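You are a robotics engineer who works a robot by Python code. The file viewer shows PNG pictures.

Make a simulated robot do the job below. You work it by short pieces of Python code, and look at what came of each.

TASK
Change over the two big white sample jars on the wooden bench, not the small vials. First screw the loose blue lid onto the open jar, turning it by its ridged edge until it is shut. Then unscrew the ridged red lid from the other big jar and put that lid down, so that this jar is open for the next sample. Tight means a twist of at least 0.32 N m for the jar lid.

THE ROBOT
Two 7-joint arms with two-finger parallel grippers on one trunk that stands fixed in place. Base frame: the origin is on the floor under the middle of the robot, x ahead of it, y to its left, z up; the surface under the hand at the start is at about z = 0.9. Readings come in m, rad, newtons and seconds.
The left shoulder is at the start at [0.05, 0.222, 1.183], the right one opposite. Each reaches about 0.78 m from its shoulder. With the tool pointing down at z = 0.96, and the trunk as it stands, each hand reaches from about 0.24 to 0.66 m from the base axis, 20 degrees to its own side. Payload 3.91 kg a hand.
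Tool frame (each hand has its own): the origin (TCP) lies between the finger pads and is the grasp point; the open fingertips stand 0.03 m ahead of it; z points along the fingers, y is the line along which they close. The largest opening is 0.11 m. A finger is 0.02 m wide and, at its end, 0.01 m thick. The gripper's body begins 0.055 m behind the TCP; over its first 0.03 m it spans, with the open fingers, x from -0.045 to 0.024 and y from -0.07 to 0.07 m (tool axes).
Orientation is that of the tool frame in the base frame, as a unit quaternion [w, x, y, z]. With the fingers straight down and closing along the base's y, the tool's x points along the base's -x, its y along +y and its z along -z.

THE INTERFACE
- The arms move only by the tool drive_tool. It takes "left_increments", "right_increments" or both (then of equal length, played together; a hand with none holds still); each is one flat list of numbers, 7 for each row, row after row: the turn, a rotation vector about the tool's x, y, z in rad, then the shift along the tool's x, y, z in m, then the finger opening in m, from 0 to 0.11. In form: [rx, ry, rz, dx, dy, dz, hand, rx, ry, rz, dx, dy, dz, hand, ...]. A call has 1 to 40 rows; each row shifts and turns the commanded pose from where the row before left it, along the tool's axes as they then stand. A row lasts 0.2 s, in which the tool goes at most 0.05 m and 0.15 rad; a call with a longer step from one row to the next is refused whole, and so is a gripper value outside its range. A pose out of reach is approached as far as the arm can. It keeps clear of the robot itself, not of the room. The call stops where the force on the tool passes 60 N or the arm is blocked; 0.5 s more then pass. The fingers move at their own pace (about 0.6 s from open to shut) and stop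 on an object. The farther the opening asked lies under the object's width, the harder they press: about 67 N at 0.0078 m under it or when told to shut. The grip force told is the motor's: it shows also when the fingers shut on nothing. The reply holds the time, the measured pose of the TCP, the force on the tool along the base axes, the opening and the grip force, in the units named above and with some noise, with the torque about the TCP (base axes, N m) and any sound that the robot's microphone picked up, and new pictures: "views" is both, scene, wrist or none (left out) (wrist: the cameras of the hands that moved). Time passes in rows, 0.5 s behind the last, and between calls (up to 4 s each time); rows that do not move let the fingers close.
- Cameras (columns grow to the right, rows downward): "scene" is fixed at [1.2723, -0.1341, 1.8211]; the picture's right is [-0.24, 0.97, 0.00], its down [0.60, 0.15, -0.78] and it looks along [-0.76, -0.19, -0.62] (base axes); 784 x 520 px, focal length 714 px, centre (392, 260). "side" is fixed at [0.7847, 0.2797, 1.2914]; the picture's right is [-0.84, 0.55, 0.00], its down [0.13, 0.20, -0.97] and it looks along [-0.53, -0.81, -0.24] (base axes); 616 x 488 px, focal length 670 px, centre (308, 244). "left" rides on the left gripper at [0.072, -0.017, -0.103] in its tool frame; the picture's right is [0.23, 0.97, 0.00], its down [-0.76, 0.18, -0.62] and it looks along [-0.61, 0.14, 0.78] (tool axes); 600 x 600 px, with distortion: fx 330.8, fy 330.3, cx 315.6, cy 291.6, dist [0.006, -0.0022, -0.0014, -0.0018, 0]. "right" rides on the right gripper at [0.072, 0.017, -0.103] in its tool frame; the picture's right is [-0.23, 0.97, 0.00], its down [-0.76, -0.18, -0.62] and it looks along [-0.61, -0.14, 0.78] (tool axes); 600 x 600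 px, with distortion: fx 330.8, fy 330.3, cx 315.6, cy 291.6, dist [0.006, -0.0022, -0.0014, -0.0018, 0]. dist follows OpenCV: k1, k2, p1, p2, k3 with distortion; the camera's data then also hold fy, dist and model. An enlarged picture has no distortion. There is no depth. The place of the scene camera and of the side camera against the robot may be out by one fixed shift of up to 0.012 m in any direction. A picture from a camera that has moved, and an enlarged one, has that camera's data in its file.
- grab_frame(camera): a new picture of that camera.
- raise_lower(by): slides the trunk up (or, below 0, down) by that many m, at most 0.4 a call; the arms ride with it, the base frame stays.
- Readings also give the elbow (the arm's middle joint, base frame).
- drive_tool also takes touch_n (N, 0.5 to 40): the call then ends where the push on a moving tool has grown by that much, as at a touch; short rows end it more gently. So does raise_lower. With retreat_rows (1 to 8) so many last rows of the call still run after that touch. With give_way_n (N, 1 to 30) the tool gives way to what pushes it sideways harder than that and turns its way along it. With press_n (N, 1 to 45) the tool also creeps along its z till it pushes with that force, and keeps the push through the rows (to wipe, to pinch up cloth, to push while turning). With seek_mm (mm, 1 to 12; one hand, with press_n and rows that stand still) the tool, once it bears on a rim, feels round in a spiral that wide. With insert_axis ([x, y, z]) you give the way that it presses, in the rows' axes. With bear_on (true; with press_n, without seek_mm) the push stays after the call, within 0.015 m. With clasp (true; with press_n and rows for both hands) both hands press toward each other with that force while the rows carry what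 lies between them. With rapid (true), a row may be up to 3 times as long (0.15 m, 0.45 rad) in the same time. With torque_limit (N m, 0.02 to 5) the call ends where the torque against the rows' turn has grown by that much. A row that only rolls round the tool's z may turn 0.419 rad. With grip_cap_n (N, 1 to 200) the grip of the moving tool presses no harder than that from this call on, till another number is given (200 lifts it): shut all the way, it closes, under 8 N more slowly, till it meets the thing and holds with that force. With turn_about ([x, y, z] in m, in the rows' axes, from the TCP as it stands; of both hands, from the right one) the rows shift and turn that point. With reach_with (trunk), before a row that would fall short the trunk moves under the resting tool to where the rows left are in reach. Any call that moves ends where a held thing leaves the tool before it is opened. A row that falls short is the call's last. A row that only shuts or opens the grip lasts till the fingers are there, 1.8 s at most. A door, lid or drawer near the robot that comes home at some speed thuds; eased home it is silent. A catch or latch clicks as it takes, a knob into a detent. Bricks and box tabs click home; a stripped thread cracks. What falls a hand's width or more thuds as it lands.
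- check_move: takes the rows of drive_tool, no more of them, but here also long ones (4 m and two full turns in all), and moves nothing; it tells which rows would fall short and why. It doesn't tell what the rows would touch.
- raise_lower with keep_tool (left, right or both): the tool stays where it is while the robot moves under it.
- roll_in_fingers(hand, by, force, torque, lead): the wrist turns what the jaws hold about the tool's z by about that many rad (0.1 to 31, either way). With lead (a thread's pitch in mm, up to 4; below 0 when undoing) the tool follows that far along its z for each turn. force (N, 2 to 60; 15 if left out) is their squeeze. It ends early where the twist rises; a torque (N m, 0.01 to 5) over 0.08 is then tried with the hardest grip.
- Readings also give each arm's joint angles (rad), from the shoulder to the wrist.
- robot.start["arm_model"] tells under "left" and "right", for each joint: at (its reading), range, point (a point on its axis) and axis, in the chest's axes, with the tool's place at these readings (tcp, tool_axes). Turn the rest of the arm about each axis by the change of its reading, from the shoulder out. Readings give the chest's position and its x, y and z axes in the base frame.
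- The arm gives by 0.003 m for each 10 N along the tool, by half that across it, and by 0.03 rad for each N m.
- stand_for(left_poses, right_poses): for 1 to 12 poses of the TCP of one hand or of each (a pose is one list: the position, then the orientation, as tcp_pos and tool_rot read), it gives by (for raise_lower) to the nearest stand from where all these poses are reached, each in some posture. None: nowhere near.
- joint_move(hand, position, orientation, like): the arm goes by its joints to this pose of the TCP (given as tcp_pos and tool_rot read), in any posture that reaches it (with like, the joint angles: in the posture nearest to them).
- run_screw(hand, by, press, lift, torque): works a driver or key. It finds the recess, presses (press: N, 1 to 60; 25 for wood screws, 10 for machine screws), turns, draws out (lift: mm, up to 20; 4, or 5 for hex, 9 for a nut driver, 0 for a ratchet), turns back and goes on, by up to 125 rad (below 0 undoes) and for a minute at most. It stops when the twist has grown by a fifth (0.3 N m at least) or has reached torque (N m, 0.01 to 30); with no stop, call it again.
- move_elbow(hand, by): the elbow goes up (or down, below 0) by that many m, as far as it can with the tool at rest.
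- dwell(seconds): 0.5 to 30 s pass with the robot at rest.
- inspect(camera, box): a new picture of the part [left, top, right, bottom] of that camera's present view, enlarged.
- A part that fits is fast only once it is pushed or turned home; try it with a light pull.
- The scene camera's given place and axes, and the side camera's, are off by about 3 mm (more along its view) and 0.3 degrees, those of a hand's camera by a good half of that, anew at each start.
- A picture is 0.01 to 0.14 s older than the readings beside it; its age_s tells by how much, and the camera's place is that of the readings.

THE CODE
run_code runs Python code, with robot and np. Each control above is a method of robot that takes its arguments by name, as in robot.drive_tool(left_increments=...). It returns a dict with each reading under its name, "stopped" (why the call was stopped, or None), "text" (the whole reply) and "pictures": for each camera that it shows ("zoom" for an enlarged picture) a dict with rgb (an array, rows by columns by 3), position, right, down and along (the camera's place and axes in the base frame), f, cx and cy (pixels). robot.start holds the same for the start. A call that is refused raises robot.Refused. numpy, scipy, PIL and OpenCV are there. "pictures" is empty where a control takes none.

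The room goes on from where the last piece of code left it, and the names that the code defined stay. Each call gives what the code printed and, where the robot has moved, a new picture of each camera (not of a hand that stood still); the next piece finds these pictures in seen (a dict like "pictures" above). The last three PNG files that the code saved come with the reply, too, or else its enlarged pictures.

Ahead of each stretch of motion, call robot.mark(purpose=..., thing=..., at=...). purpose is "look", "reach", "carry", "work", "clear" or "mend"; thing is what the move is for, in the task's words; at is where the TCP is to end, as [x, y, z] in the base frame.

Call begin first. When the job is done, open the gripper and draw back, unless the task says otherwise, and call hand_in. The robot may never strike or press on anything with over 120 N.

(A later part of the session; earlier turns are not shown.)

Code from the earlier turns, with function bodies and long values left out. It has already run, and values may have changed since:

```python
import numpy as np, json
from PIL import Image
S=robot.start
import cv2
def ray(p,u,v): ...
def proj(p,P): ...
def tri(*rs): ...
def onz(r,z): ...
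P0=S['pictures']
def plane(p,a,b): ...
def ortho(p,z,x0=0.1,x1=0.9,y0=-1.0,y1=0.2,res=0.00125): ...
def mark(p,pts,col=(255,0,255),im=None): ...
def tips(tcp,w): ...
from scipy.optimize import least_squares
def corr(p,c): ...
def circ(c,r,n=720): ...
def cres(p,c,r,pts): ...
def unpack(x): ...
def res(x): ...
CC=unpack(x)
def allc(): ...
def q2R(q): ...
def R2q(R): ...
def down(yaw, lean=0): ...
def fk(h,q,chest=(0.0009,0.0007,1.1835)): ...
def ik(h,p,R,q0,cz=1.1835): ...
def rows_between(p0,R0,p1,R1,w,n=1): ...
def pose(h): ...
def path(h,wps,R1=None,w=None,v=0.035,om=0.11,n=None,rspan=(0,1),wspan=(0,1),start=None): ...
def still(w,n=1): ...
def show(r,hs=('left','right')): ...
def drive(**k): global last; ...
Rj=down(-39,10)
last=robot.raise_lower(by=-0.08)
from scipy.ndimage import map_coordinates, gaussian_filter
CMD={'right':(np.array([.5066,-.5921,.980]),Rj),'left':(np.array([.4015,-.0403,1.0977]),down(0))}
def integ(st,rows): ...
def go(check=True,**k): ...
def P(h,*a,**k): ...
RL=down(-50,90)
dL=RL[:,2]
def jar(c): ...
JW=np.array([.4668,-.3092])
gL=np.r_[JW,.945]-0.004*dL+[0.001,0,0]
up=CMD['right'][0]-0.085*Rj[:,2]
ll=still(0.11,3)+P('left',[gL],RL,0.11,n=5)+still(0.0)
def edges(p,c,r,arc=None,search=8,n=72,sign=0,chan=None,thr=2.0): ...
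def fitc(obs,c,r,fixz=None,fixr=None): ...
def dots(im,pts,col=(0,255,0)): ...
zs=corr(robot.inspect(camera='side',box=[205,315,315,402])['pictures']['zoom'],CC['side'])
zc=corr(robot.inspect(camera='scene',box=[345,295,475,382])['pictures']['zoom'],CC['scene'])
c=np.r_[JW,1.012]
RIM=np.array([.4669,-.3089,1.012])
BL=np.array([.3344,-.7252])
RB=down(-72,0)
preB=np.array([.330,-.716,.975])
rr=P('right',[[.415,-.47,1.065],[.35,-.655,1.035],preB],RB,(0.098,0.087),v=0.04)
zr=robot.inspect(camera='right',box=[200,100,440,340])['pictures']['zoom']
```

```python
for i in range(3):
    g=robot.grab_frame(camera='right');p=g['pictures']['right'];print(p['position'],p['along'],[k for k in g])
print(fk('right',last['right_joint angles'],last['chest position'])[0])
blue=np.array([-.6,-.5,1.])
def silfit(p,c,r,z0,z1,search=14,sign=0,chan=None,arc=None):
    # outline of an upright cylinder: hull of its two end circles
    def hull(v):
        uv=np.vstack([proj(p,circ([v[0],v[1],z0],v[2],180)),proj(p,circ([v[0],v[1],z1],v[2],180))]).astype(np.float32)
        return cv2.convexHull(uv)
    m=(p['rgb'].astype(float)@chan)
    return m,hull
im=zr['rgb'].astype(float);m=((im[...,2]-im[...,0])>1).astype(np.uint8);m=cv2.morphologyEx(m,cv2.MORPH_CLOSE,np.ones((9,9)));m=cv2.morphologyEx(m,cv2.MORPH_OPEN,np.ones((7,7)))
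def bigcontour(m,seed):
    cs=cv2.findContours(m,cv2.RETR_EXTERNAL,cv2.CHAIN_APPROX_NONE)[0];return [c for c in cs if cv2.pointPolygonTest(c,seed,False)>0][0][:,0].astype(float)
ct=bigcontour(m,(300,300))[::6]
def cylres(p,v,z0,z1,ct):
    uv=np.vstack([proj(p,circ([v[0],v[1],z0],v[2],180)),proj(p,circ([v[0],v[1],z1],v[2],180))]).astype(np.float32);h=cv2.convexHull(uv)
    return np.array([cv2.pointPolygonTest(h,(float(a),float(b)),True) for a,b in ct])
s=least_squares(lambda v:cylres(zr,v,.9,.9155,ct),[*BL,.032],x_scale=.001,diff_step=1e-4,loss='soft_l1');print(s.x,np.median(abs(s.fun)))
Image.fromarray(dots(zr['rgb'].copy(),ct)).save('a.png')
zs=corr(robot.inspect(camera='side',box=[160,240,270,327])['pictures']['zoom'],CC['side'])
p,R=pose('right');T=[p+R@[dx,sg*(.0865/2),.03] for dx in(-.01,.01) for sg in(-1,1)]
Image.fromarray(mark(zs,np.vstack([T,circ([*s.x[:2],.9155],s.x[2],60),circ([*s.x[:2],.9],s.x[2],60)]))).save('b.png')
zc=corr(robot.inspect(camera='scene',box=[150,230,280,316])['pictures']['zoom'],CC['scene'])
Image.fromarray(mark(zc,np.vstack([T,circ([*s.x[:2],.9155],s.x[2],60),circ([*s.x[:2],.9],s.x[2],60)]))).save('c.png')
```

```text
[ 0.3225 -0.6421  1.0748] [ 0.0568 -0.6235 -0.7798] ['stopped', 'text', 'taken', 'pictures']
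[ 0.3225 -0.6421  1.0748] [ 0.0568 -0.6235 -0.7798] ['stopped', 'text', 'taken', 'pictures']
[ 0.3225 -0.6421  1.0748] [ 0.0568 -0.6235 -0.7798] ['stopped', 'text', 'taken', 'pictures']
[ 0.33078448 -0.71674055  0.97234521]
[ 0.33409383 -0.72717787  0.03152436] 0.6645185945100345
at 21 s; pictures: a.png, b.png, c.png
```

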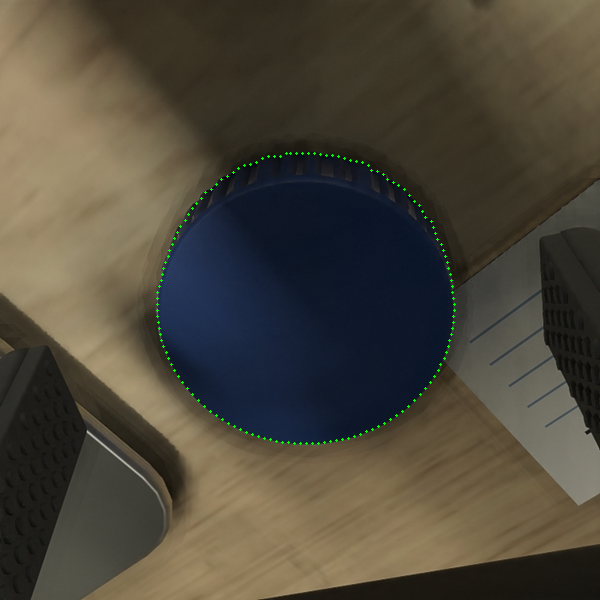

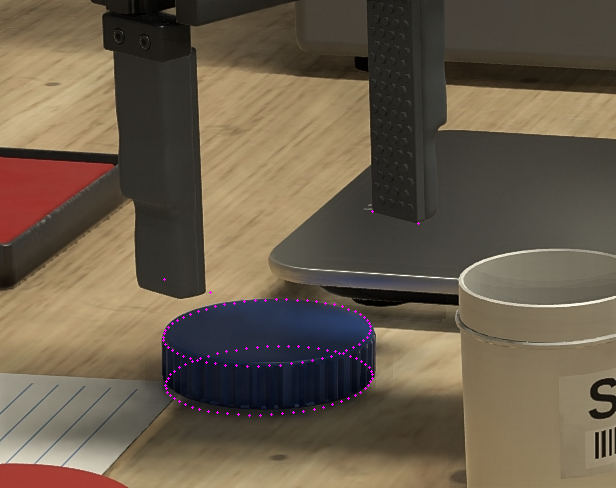

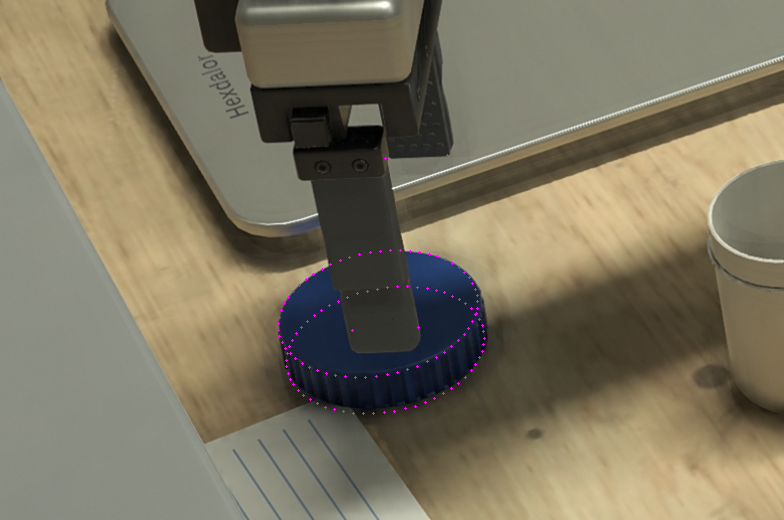

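```python
rr=P('right',[[.3340,-.7250,.950],[.3344,-.7263,.9340]],RB,(0.087,0.08),n=4)+still(0.08)+still(0.0)
r=go(right_increments=rr,grip_cap_n=20,views='wrist')
zs=corr(robot.inspect(camera='side',box=[160,250,270,337])['pictures']['zoom'],CC['side'])
zc=corr(robot.inspect(camera='scene',box=[150,230,280,316])['pictures']['zoom'],CC['scene'])
```

```text
t 23.4 stopped None chest [0.0017, 0.0002, 1.0992]
right [0.3343, -0.7273, 0.9306] z [ 0.002 -0.001 -1.   ] yaw -72.0 F [0.7, -1.2, 2.2] T [0.0, -0.05, -0.05] w 0.064 g 17.1 q [-1.08, 1.943, 0.48, 0.456, -0.927, 1.468, -2.759] el [0.1614, -0.4957, 1.1393]
  cmd right [ 0.3344 -0.7263  0.934 ] err mm [-0.1 -1.  -3.4] rot err [-0.0012 -0.0016 -0.0004]
at 23 s; pictures: scene, right, left, side, 142_zoom.png, 143_zoom.png
```

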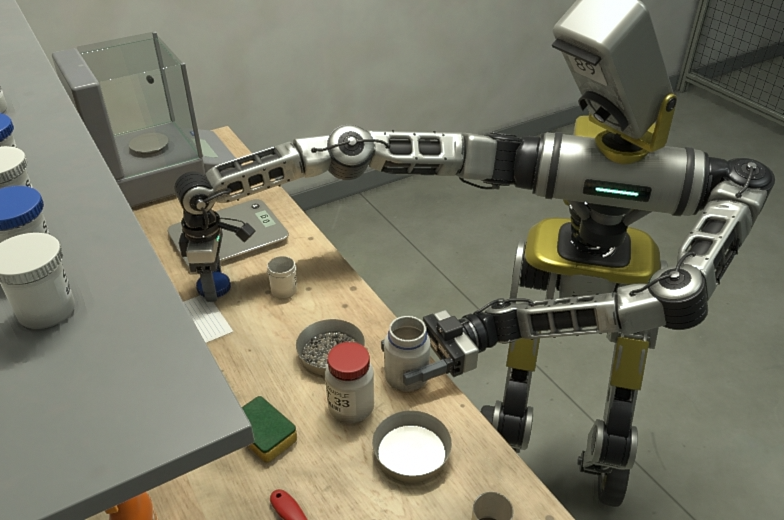

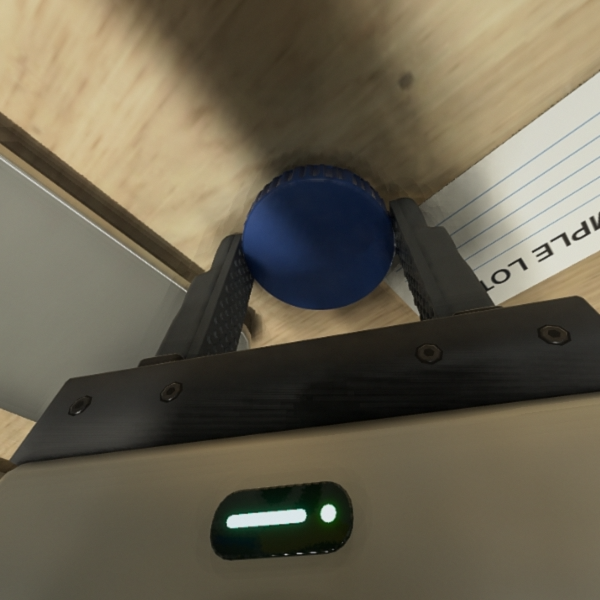

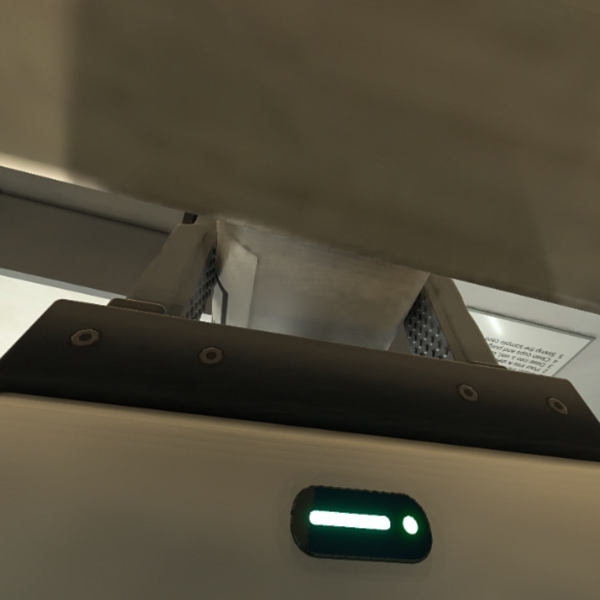

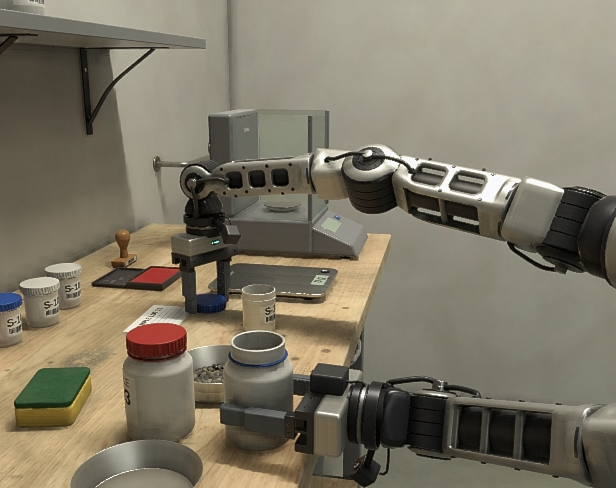

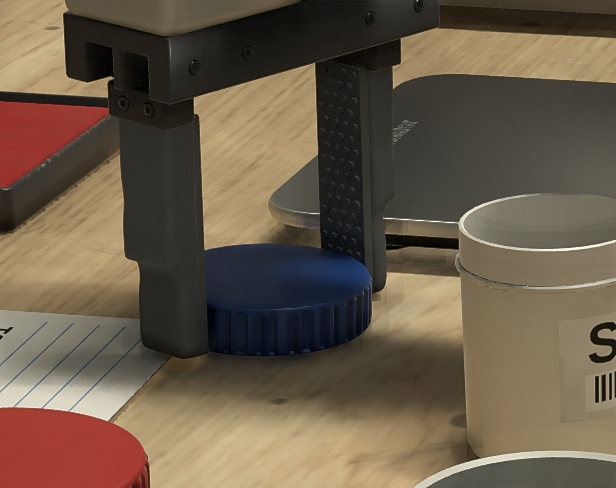

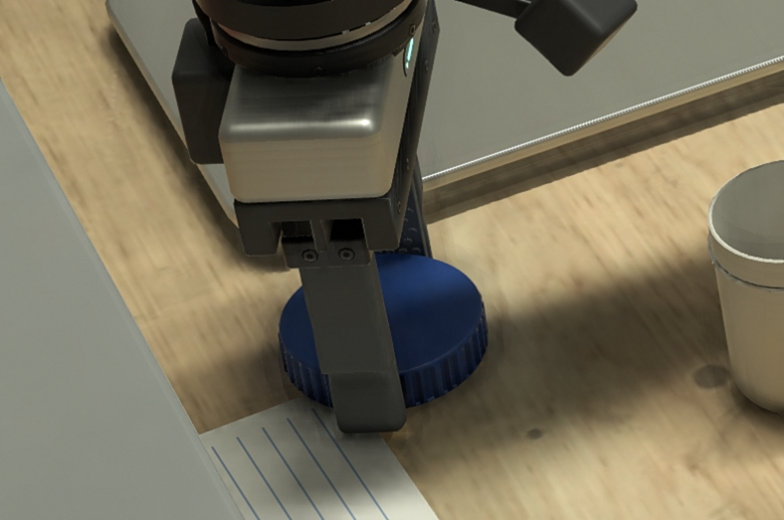

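```python
RS=down(5,0)
rr=P('right',[[.3335,-.721,.965],[.345,-.675,1.025],[.40,-.50,1.072],[.455,-.34,1.072],[*RIM[:2],1.051]],RS,0.0,n=20,rspan=(0.3,0.95))
robot.mark(purpose='carry',thing='blue lid',at=[*RIM[:2],1.035])
r=go(right_increments=rr,views='wrist');print([l for l in r['text'].split('\n') if 'allow' in l]);show(r,['left'])
def look(name='blue'):
    global zs,zc,zr
    zs=corr(robot.inspect(camera='side',box=[200,295,320,390])['pictures']['zoom'],CC['side'])
    zc=corr(robot.inspect(camera='scene',box=[345,285,475,372])['pictures']['zoom'],CC['scene'])
    zr=robot.inspect(camera='right',box=[200,100,440,340])['pictures']['zoom']
look()
```

```text
t 27.9 stopped None chest [-0.001, 0.0004, 1.0985]
right [0.4653, -0.3098, 1.0474] z [-0.002 -0.    -1.   ] yaw 5.3 F [-0.7, -0.5, -0.1] T [-0.01, -0.02, 0.05] w 0.064 g 16.3 q [-0.686, 2.363, 0.707, 1.545, -0.981, 1.459, -2.772] el [0.2032, -0.4212, 1.261]
  cmd right [ 0.4669 -0.3089  1.051 ] err mm [-1.6 -0.9 -3.6] rot err [-0.0001  0.002   0.0048]
["right joints allow a turn about the tool's z of: [5.934, -0.175]"]
t 27.9 stopped None chest [-0.001, 0.0004, 1.0985]
left [0.4648, -0.3068, 0.9442] z [ 0.645 -0.765  0.001] yaw -49.9 F [-0.4, -0.6, 3.3] T [0.02, 0.0, 0.02] w 0.0733 g 35.1 q [1.388, -0.328, -1.93, 1.194, -0.44, -0.763, 2.08] el [0.3189, 0.1081, 1.0394]
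at 28 s; pictures: scene, right, left, side, 147_zoom.png, 148_zoom.png, 149_zoom.png
```

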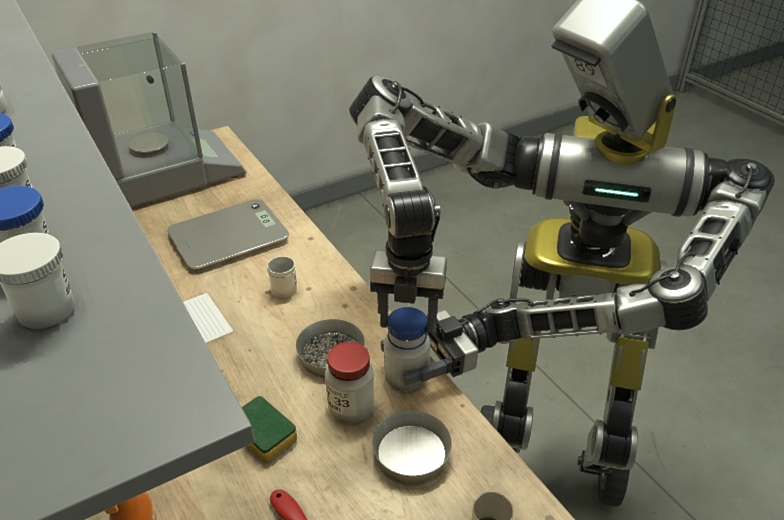

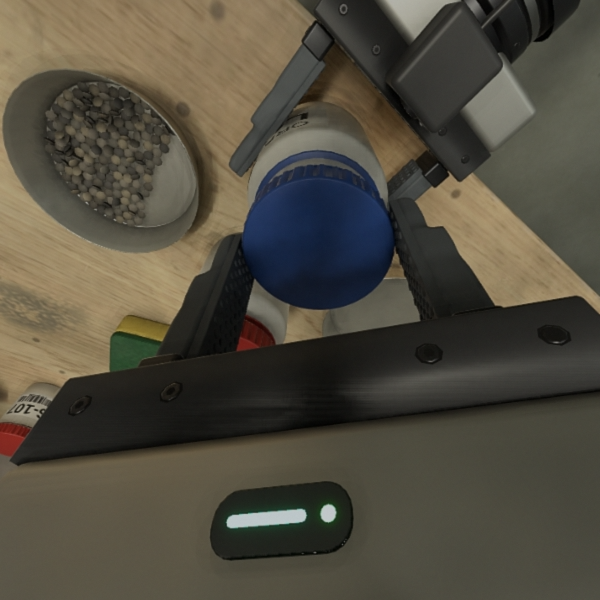

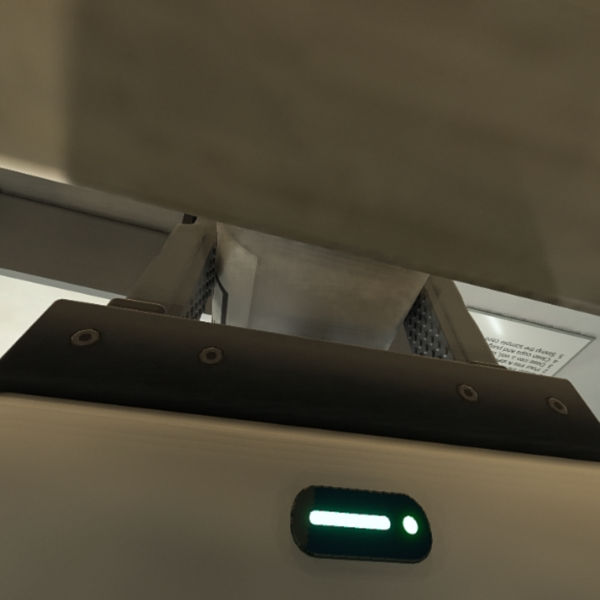

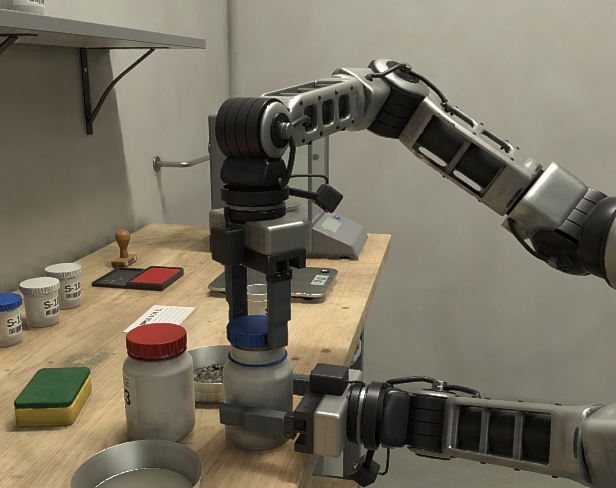

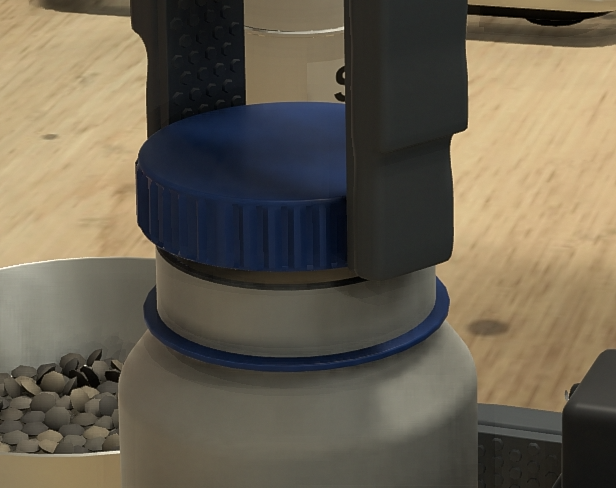

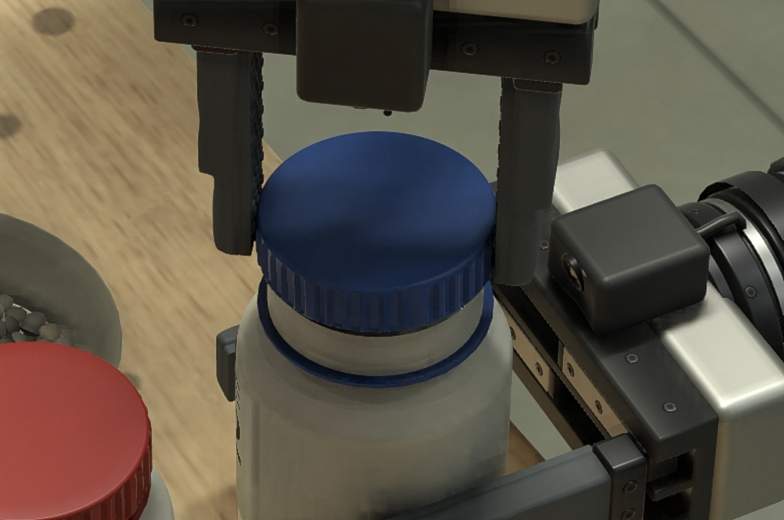

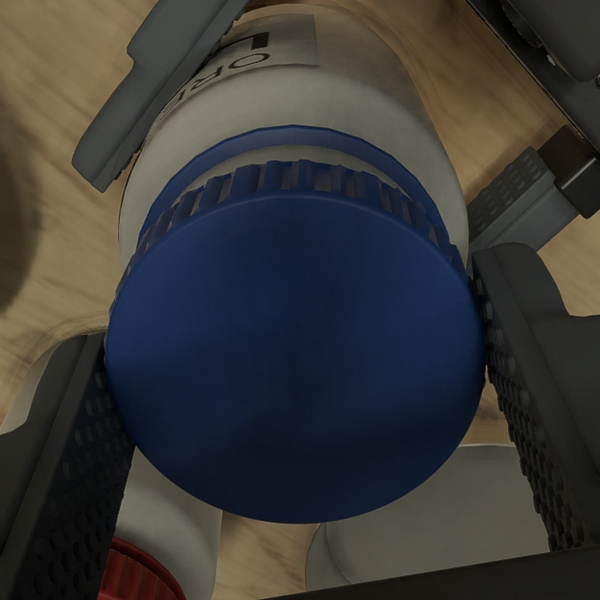

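```python
bl=np.array([-.7,-.2,.7])
def blue_edges(p,c,r,arc,search=8):return edges(p,c,r,arc,search,n=90,sign=-1,chan=bl,thr=1.0)
lid=np.array([.4665,-.3095,1.017])
def fitlid(lid,h=0.0145):
    obs=[]
    for p in(zs,zc):
        top=blue_edges(p,lid+[0,0,h],.032,lambda q,n:n[1]<-0.15);bot=blue_edges(p,lid,.032,lambda q,n:n[1]>0.15);obs.append((p,top,bot))
    def f(v):
        return np.concatenate([np.r_[cres(p,v[:3]+[0,0,v[4]],v[3],t),cres(p,v[:3],v[3],b)]/p['f']*np.linalg.norm(v[:3]-p['position'])*1e3 for p,t,b in obs])
    s=least_squares(f,np.r_[lid,.032,h],x_scale=.001,loss='cauchy',f_scale=.15);return s.x,np.median(abs(s.fun)),obs
v,e,obs=fitlid(lid);v,e,obs=fitlid(v[:3],v[4]);print('lid',v,e)
ro=[(p,blue_edges(p,np.r_[RIM[:2],.996],.032,lambda q,n:n[1]>-0.2,6)) for p in(zs,zc)]
vr,e=fitc(ro,np.r_[RIM[:2],.996],.032);print('ring',vr,e)
for n,(p,t,b),(_,rp) in zip('ab',obs,ro):
    im=mark(p,np.vstack([circ(v[:3],v[3],60),circ(v[:3]+[0,0,v[4]],v[3],60),circ(vr[:3],vr[3],60)]));Image.fromarray(dots(dots(dots(im,t),b),rp)).save(n+'.png')
# the same from the hand camera
p,R=pose('right')
top=blue_edges(zr,v[:3]+[0,0,v[4]],.032,lambda q,n:n[1]>0.3,14);bot=blue_edges(zr,v[:3],.032,lambda q,n:n[1]<-0.3,14);rg=blue_edges(zr,vr[:3],.032,lambda q,n:n[1]<-0.3,14)
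print('hand cam lid top',fitc([(zr,top)],v[:3]+[0,0,v[4]],.032,v[2]+v[4],v[3]),'ring',fitc([(zr,rg)],vr[:3],.032,vr[2],vr[3]),p)
Image.fromarray(dots(dots(mark(zr,np.vstack([circ(v[:3],v[3],60),circ(v[:3]+[0,0,v[4]],v[3],60),circ(vr[:3],vr[3],60)])),top),rg)).save('c.png')
```

```text
lid [ 0.46730873 -0.30864809  1.01806687  0.0320186   0.01254087] 0.11022063591519268
ring [ 0.46657411 -0.30905845  0.99616182  0.03205948] 0.06267430946282687
hand cam lid top (array([ 0.46770871, -0.30829277,  1.03060773,  0.03201857]), np.float64(0.07434017753332611)) ring (array([ 0.46705782, -0.30887112,  0.99616182,  0.0320595 ]), np.float64(0.03892049799568123)) [ 0.4653 -0.3098  1.0474]
at 28 s; pictures: a.png, b.png, c.png
```

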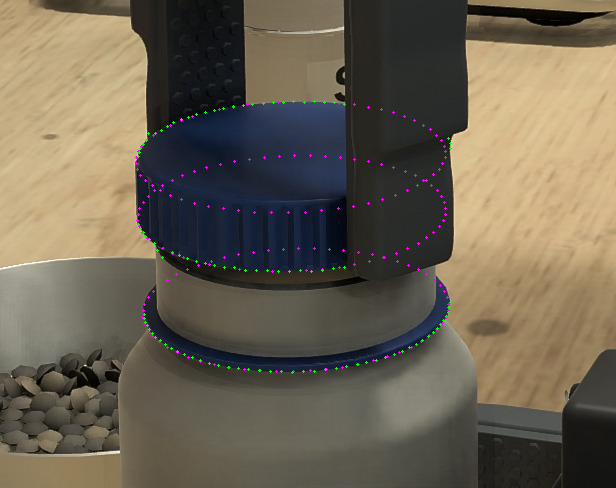

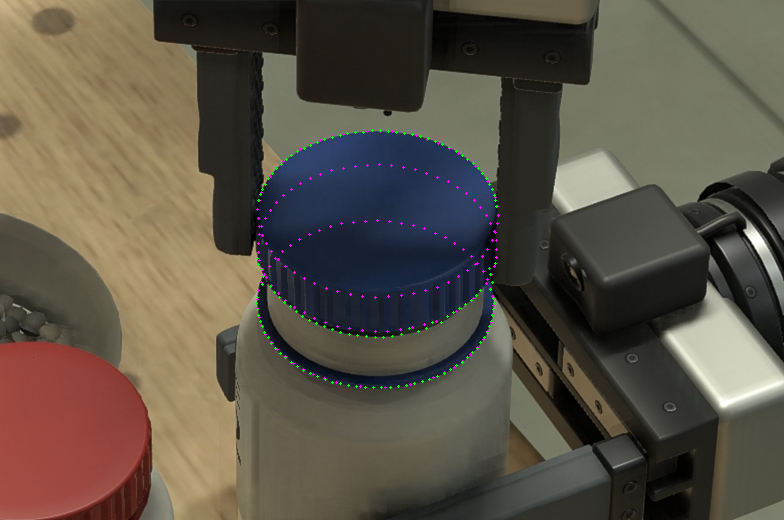

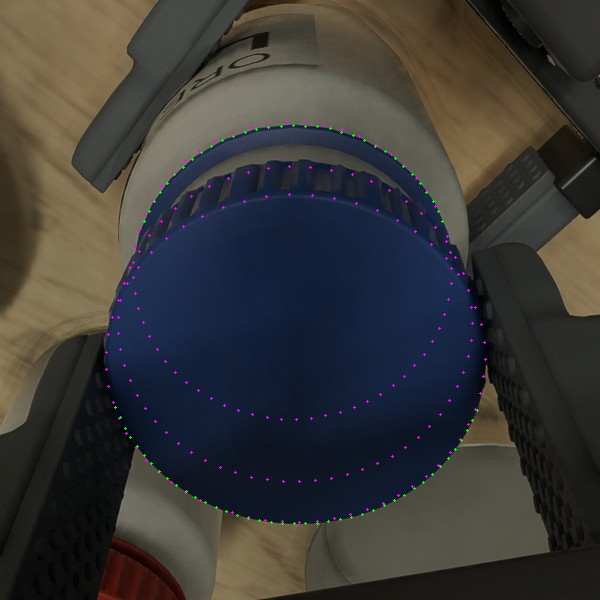

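```python
def tool_cam(p,pos,R):
    q=dict(p);q['position']=R.T@(np.array(p['position'])-pos)
    for k in('right','down','along'):q[k]=R.T@np.array(p[k])
    return q
pc=tool_cam(P0['right'],np.array(S['right_tcp_pos']),q2R(S['right_tool_rot']));print(pc['position'],pc['along'])
print(proj(pc,[[dx,sg*.055,.03] for sg in(-1,1) for dx in(.01,-.01)]))
p,R=pose('right');zt=tool_cam(zr,p,R);print(zt['position'],zt['along'])
T=[[dx,sg*.032,z] for sg in(-1,1) for dx in(.01,-.01) for z in np.arange(-.02,.0301,.002)]
Image.fromarray(mark(zt,T)).save('a.png')
print('lid centre in tool frame',R.T@(np.array([.4671,-.3085,1.031])-p))
T2=[p+R@np.array(t) for t in T]
Image.fromarray(mark(zs,T2)).save('b.png');Image.fromarray(mark(zc,T2)).save('c.png')
```

```text
[ 0.07106786  0.01614217 -0.1031    ] [-0.60731619 -0.14251492  0.7816    ]
[[194.25468018 239.24081046]
 [212.64858739 274.01792361]
 [441.96362757 185.48140855]
 [441.73999116 228.33407944]]
[ 0.07132715  0.01721807 -0.10385613] [-0.60762024 -0.14377511  0.78107445]
lid centre in tool frame [-0.00194461  0.00112758  0.01639625]
at 28 s; pictures: a.png, b.png, c.png
```

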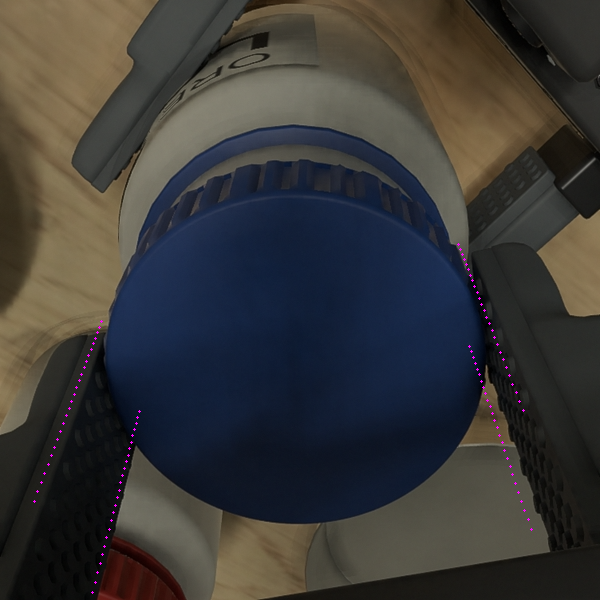

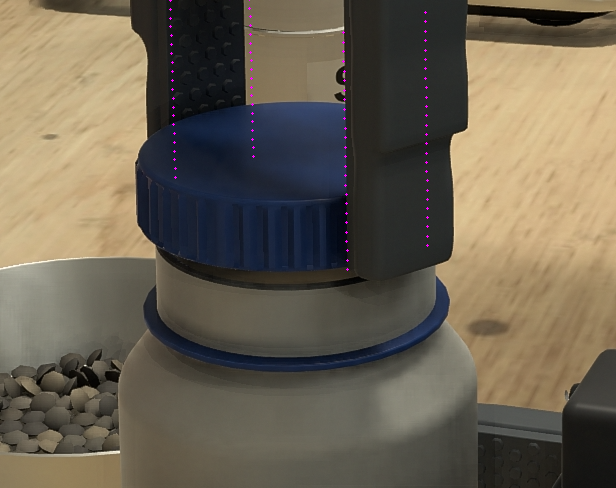

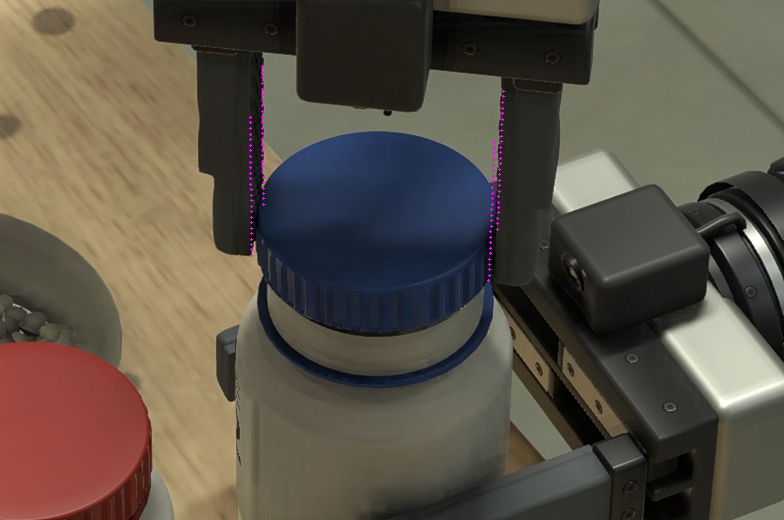

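```python
CMD['right']=(pose('right')[0],RS)
d=RS.T@np.array([-.0004,-.0003,0])
rr=[0,0,0,d[0],d[1],.003,0.]+[0,0,0,0,0,.002,0.]*8
r=go(right_increments=[float(a) for a in rr],touch_n=3);show(r,['left']);print(r['text'][:300])
look()
```

```text
t 29.9 stopped stopped in row 8 (right hand): the force on the tool changed by as much as was asked; the commanded pose now lies on the row's line, as far along as the tool got chest [-0.0008, 0.0003, 1.0985]
right [0.4662, -0.3113, 1.0365] z [-0.002 -0.006 -1.   ] yaw 5.2 F [1.1, -0.3, -1.0] T [-0.15, -0.01, 0.0] w 0.0639 g 16.7 q [-0.698, 2.354, 0.695, 1.566, -0.997, 1.429, -2.763] el [0.2025, -0.4233, 1.2573]
  cmd right [ 0.4662 -0.3113  1.0365] err mm [0. 0. 0.] rot err [0. 0. 0.]
t 29.9 stopped stopped in row 8 (right hand): the force on the tool changed by as much as was asked; the commanded pose now lies on the row's line, as far along as the tool got chest [-0.0008, 0.0003, 1.0985]
left [0.4645, -0.3068, 0.9444] z [ 0.645 -0.765  0.004] yaw -49.9 F [-1.3, 0.7, 1.5] T [0.0, -0.08, 0.0] w 0.0733 g 34.4 q [1.389, -0.328, -1.93, 1.197, -0.44, -0.764, 2.079] el [0.3213, 0.1094, 1.0397]
clock: 29.9
left_tcp_pos: [0.4645, -0.3068, 0.9444]
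left_tool_rot: [0.642, 0.297, 0.64, -0.299]
left_contact_force: [-1.3, 0.7, 1.5]
left_ft_torque: [0.0, -0.08, 0.0]
left_width: 0.0733
left_grip_force: 34.4
left_joint angles: [1.389, -0.328, -1.93, 1.197, -0.44, -0.764, 2.079]
left_elbow: [0.3213,
at 30 s; pictures: scene, right, left, side, 153_zoom.png, 154_zoom.png, 155_zoom.png
```

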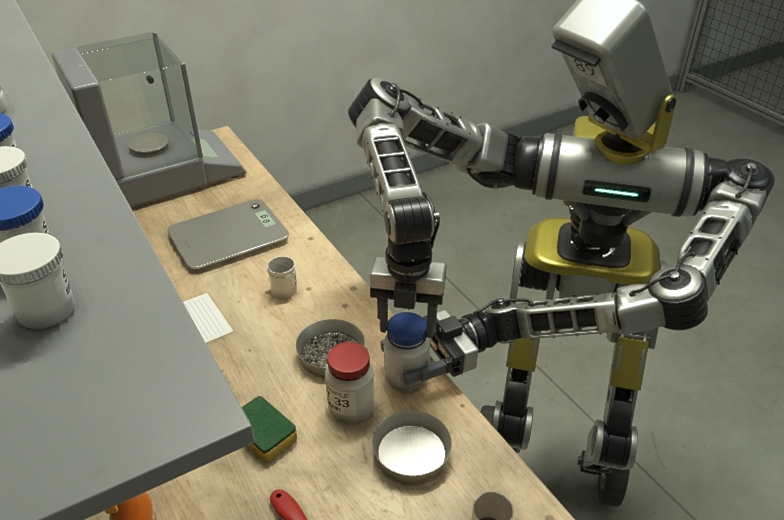

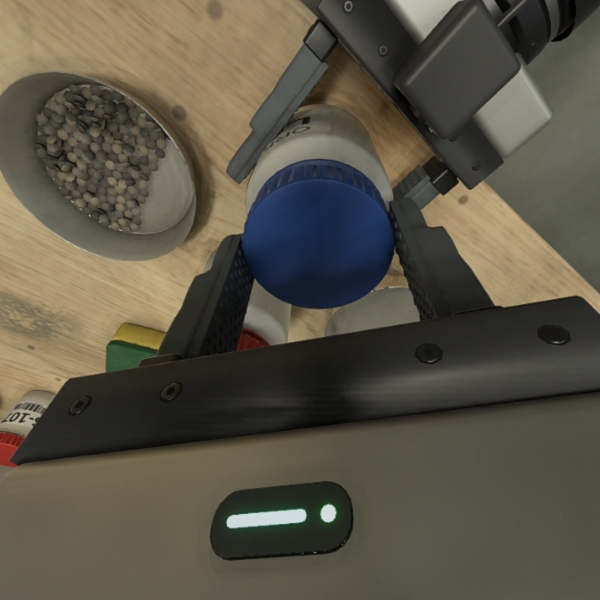

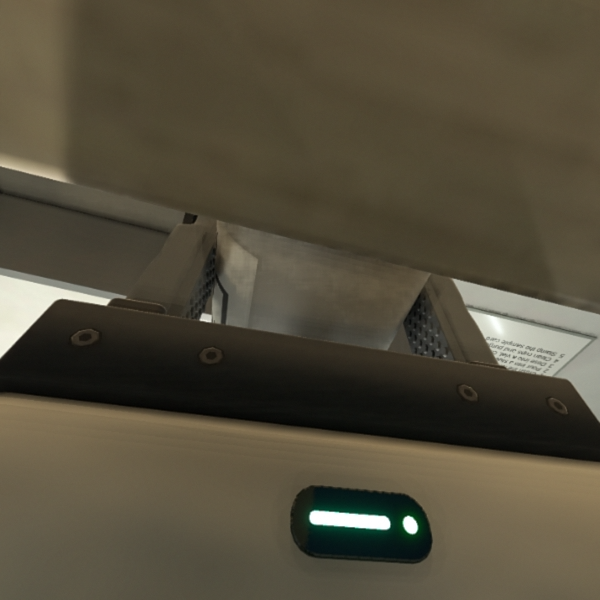

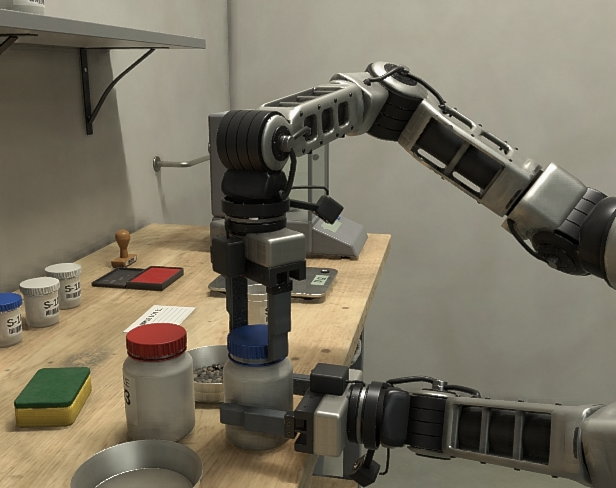

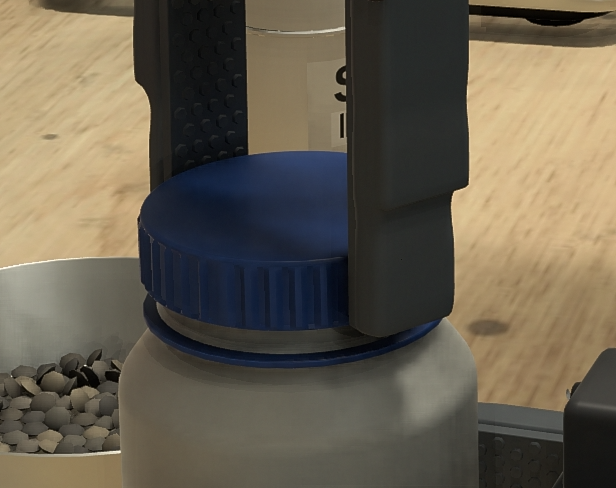

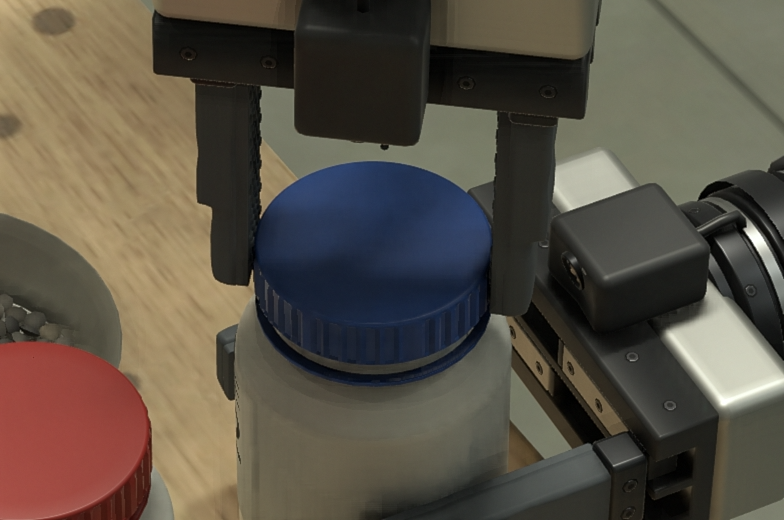

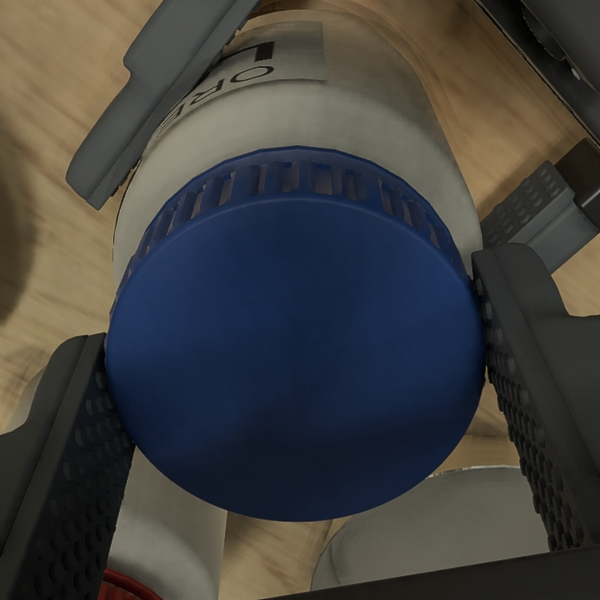

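```python
def roll(steps,w=0.0,lead=0.0):return [float(a) for s in steps for a in(0,0,s,0,0,lead*s/(2*np.pi),w)]
steps=[.15]+[.29]*13+[.2]*3+[.15]*7
print(sum(steps))
robot.mark(purpose='work',thing='blue lid',at=[.4665,-.3095,1.032])
r=go(right_increments=roll(steps,lead=0.002),press_n=4,torque_limit=0.42);show(r,['left']);print(r['text'])
look()
```

```text
5.569999999999999
t 34.2 stopped stopped in row 19 (right hand): the torque grew by the amount asked; the commanded pose is now the measured one chest [-0.0008, 0.0003, 1.0985]
right [0.4656, -0.3109, 1.0334] z [ 0.01 -0.   -1.  ] yaw 102.5 F [0.2, 0.9, 0.1] T [0.0, 0.0, -0.28] w 0.0639 g 15.9 q [-0.541, 2.56, 0.335, 1.578, -0.714, 1.216, 1.655] el [0.1939, -0.381, 1.3042]
  cmd right [ 0.4656 -0.3109  1.0334] err mm [0. 0. 0.] rot err [0. 0. 0.]
t 34.2 stopped stopped in row 19 (right hand): the torque grew by the amount asked; the commanded pose is now the measured one chest [-0.0008, 0.0003, 1.0985]
left [0.4645, -0.3069, 0.9442] z [ 0.645 -0.764 -0.   ] yaw -49.8 F [0.1, -0.8, 0.3] T [0.01, 0.01, 0.32] w 0.0732 g 39.3 q [1.388, -0.326, -1.927, 1.197, -0.436, -0.761, 2.075] el [0.3206, 0.1094, 1.04]
clock: 34.2
left_tcp_pos: [0.4645, -0.3069, 0.9442]
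left_tool_rot: [0.641, 0.297, 0.642, -0.299]
left_contact_force: [0.1, -0.8, 0.3]
left_ft_torque: [0.01, 0.01, 0.32]
left_width: 0.0732
left_grip_force: 39.3
left_joint angles: [1.388, -0.326, -1.927, 1.197, -0.436, -0.761, 2.075]
left_elbow: [0.3206, 0.1094, 1.04]
right_tcp_pos: [0.4656, -0.3109, 1.0334]
right_tool_rot: [-0.003, 0.78, -0.626, 0.004]
right_contact_force: [0.2, 0.9, 0.1]
right_ft_torque: [0.0, 0.0, -0.28]
right_width: 0.0639
right_grip_force: 15.9
right_joint angles: [-0.541, 2.56, 0.335, 1.578, -0.714, 1.216, 1.655]
right_elbow: [0.1939, -0.381, 1.3042]
right joints allow a turn about the tool's z of: [1.222, -4.887]
trunk travel left (down, up): [-0.341, 0.142]
chest position: [-0.0008, 0.0003, 1.0985]
chest axes: [[1.0, 0.0, 0.0], [0.0, 1.0, 0.0], [0.0, 0.0, 1.0]]
stopped in row 19 (right hand): the torque grew by the amount asked; the commanded pose is now the measured one
at 34 s; pictures: scene, right, left, side, 159_zoom.png, 160_zoom.png, 161_zoom.png
```

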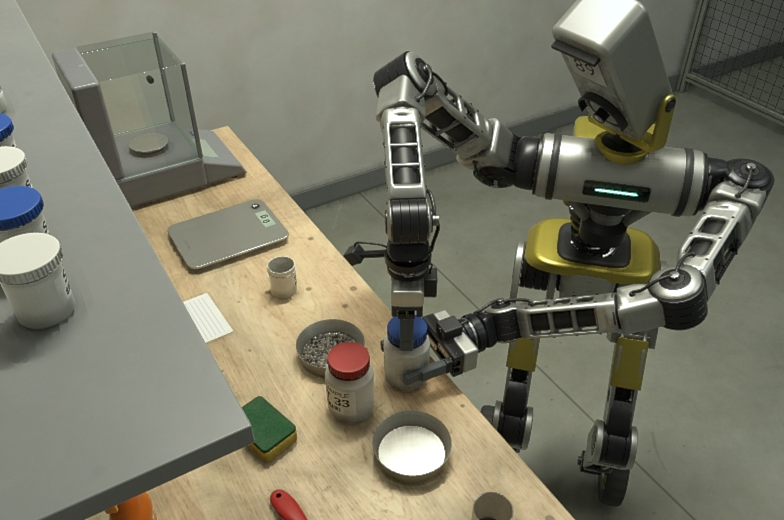

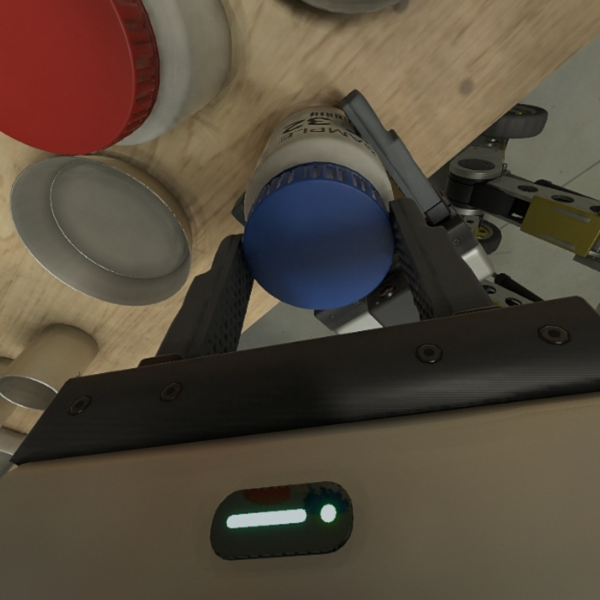

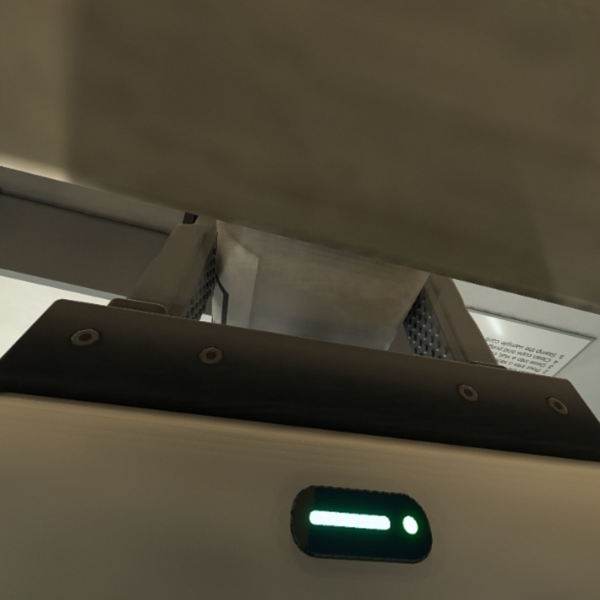

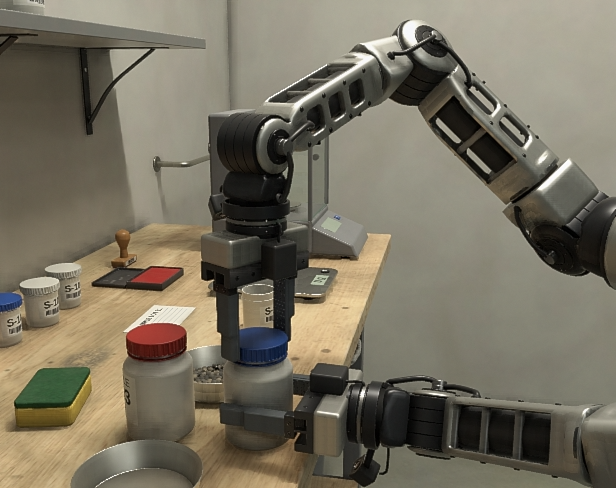

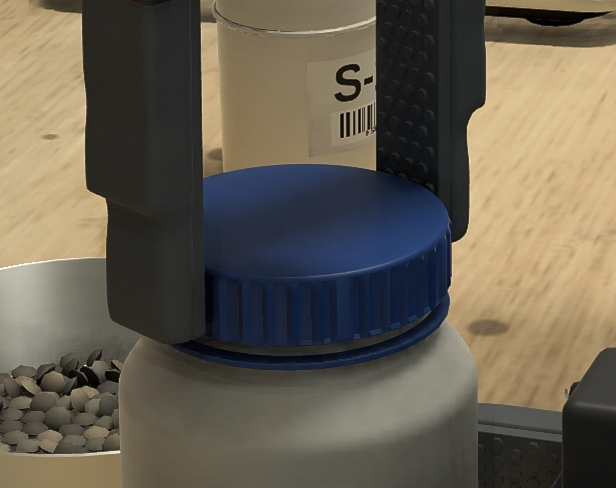

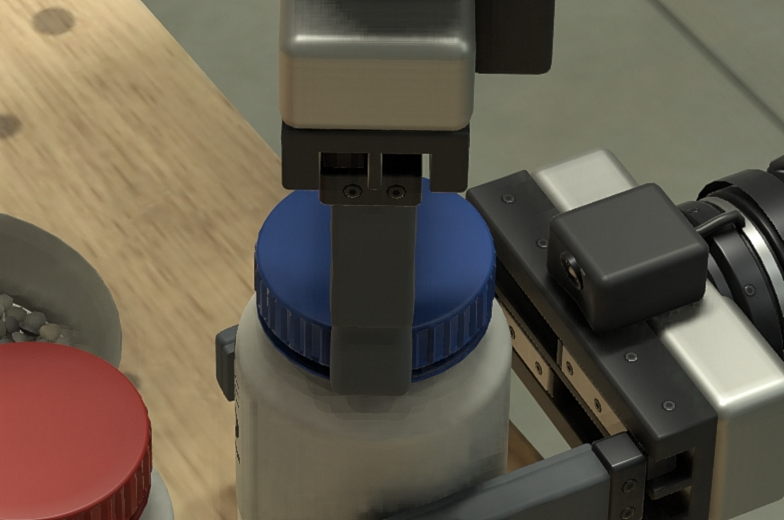

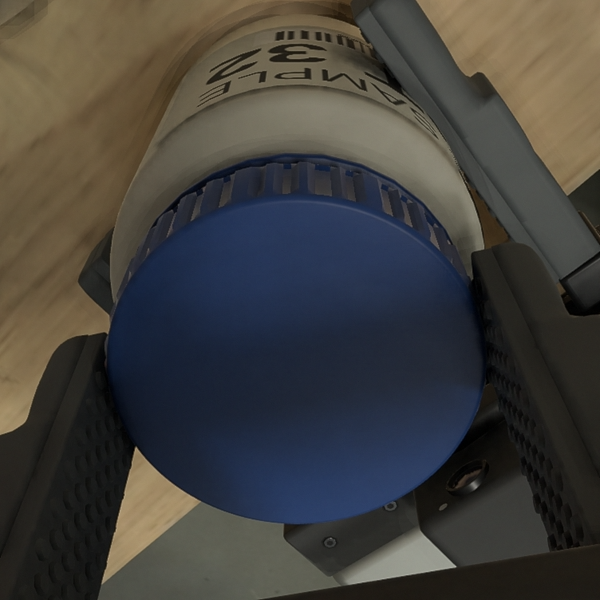

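```python
r=go(right_increments=roll([.015]*12),torque_limit=0.2);show(r,['left'])
look()
v,e,obs=fitlid(np.array([.4667,-.309,1.0025]),.0125);print('lid',v,e)
```

```text
t 35.5 stopped stopped in row 5 (right hand): the torque grew by the amount asked; the commanded pose is now the measured one chest [-0.0008, 0.0003, 1.0984]
right [0.4656, -0.3107, 1.0334] z [ 0.009 -0.002 -1.   ] yaw 101.4 F [-0.4, -0.4, 1.1] T [-0.03, 0.0, -0.1] w 0.0639 g 16.7 q [-0.562, 2.522, 0.393, 1.576, -0.77, 1.251, 1.709] el [0.1974, -0.3902, 1.2959]
  cmd right [ 0.4656 -0.3107  1.0334] err mm [0. 0. 0.] rot err [0. 0. 0.]
t 35.5 stopped stopped in row 5 (right hand): the torque grew by the amount asked; the commanded pose is now the measured one chest [-0.0008, 0.0003, 1.0984]
left [0.4632, -0.3072, 0.9452] z [ 0.632 -0.775 -0.001] yaw -50.8 F [0.0, 0.4, -0.8] T [0.05, -0.03, 0.04] w 0.0732 g 39.2 q [1.388, -0.319, -1.925, 1.201, -0.452, -0.74, 2.089] el [0.3192, 0.1113, 1.0411]
lid [ 0.4661906  -0.30899313  1.00124865  0.03172728  0.01473479] 0.08639148557379198
at 36 s; pictures: scene, left, side, 165_zoom.png, 166_zoom.png, 167_zoom.png
```

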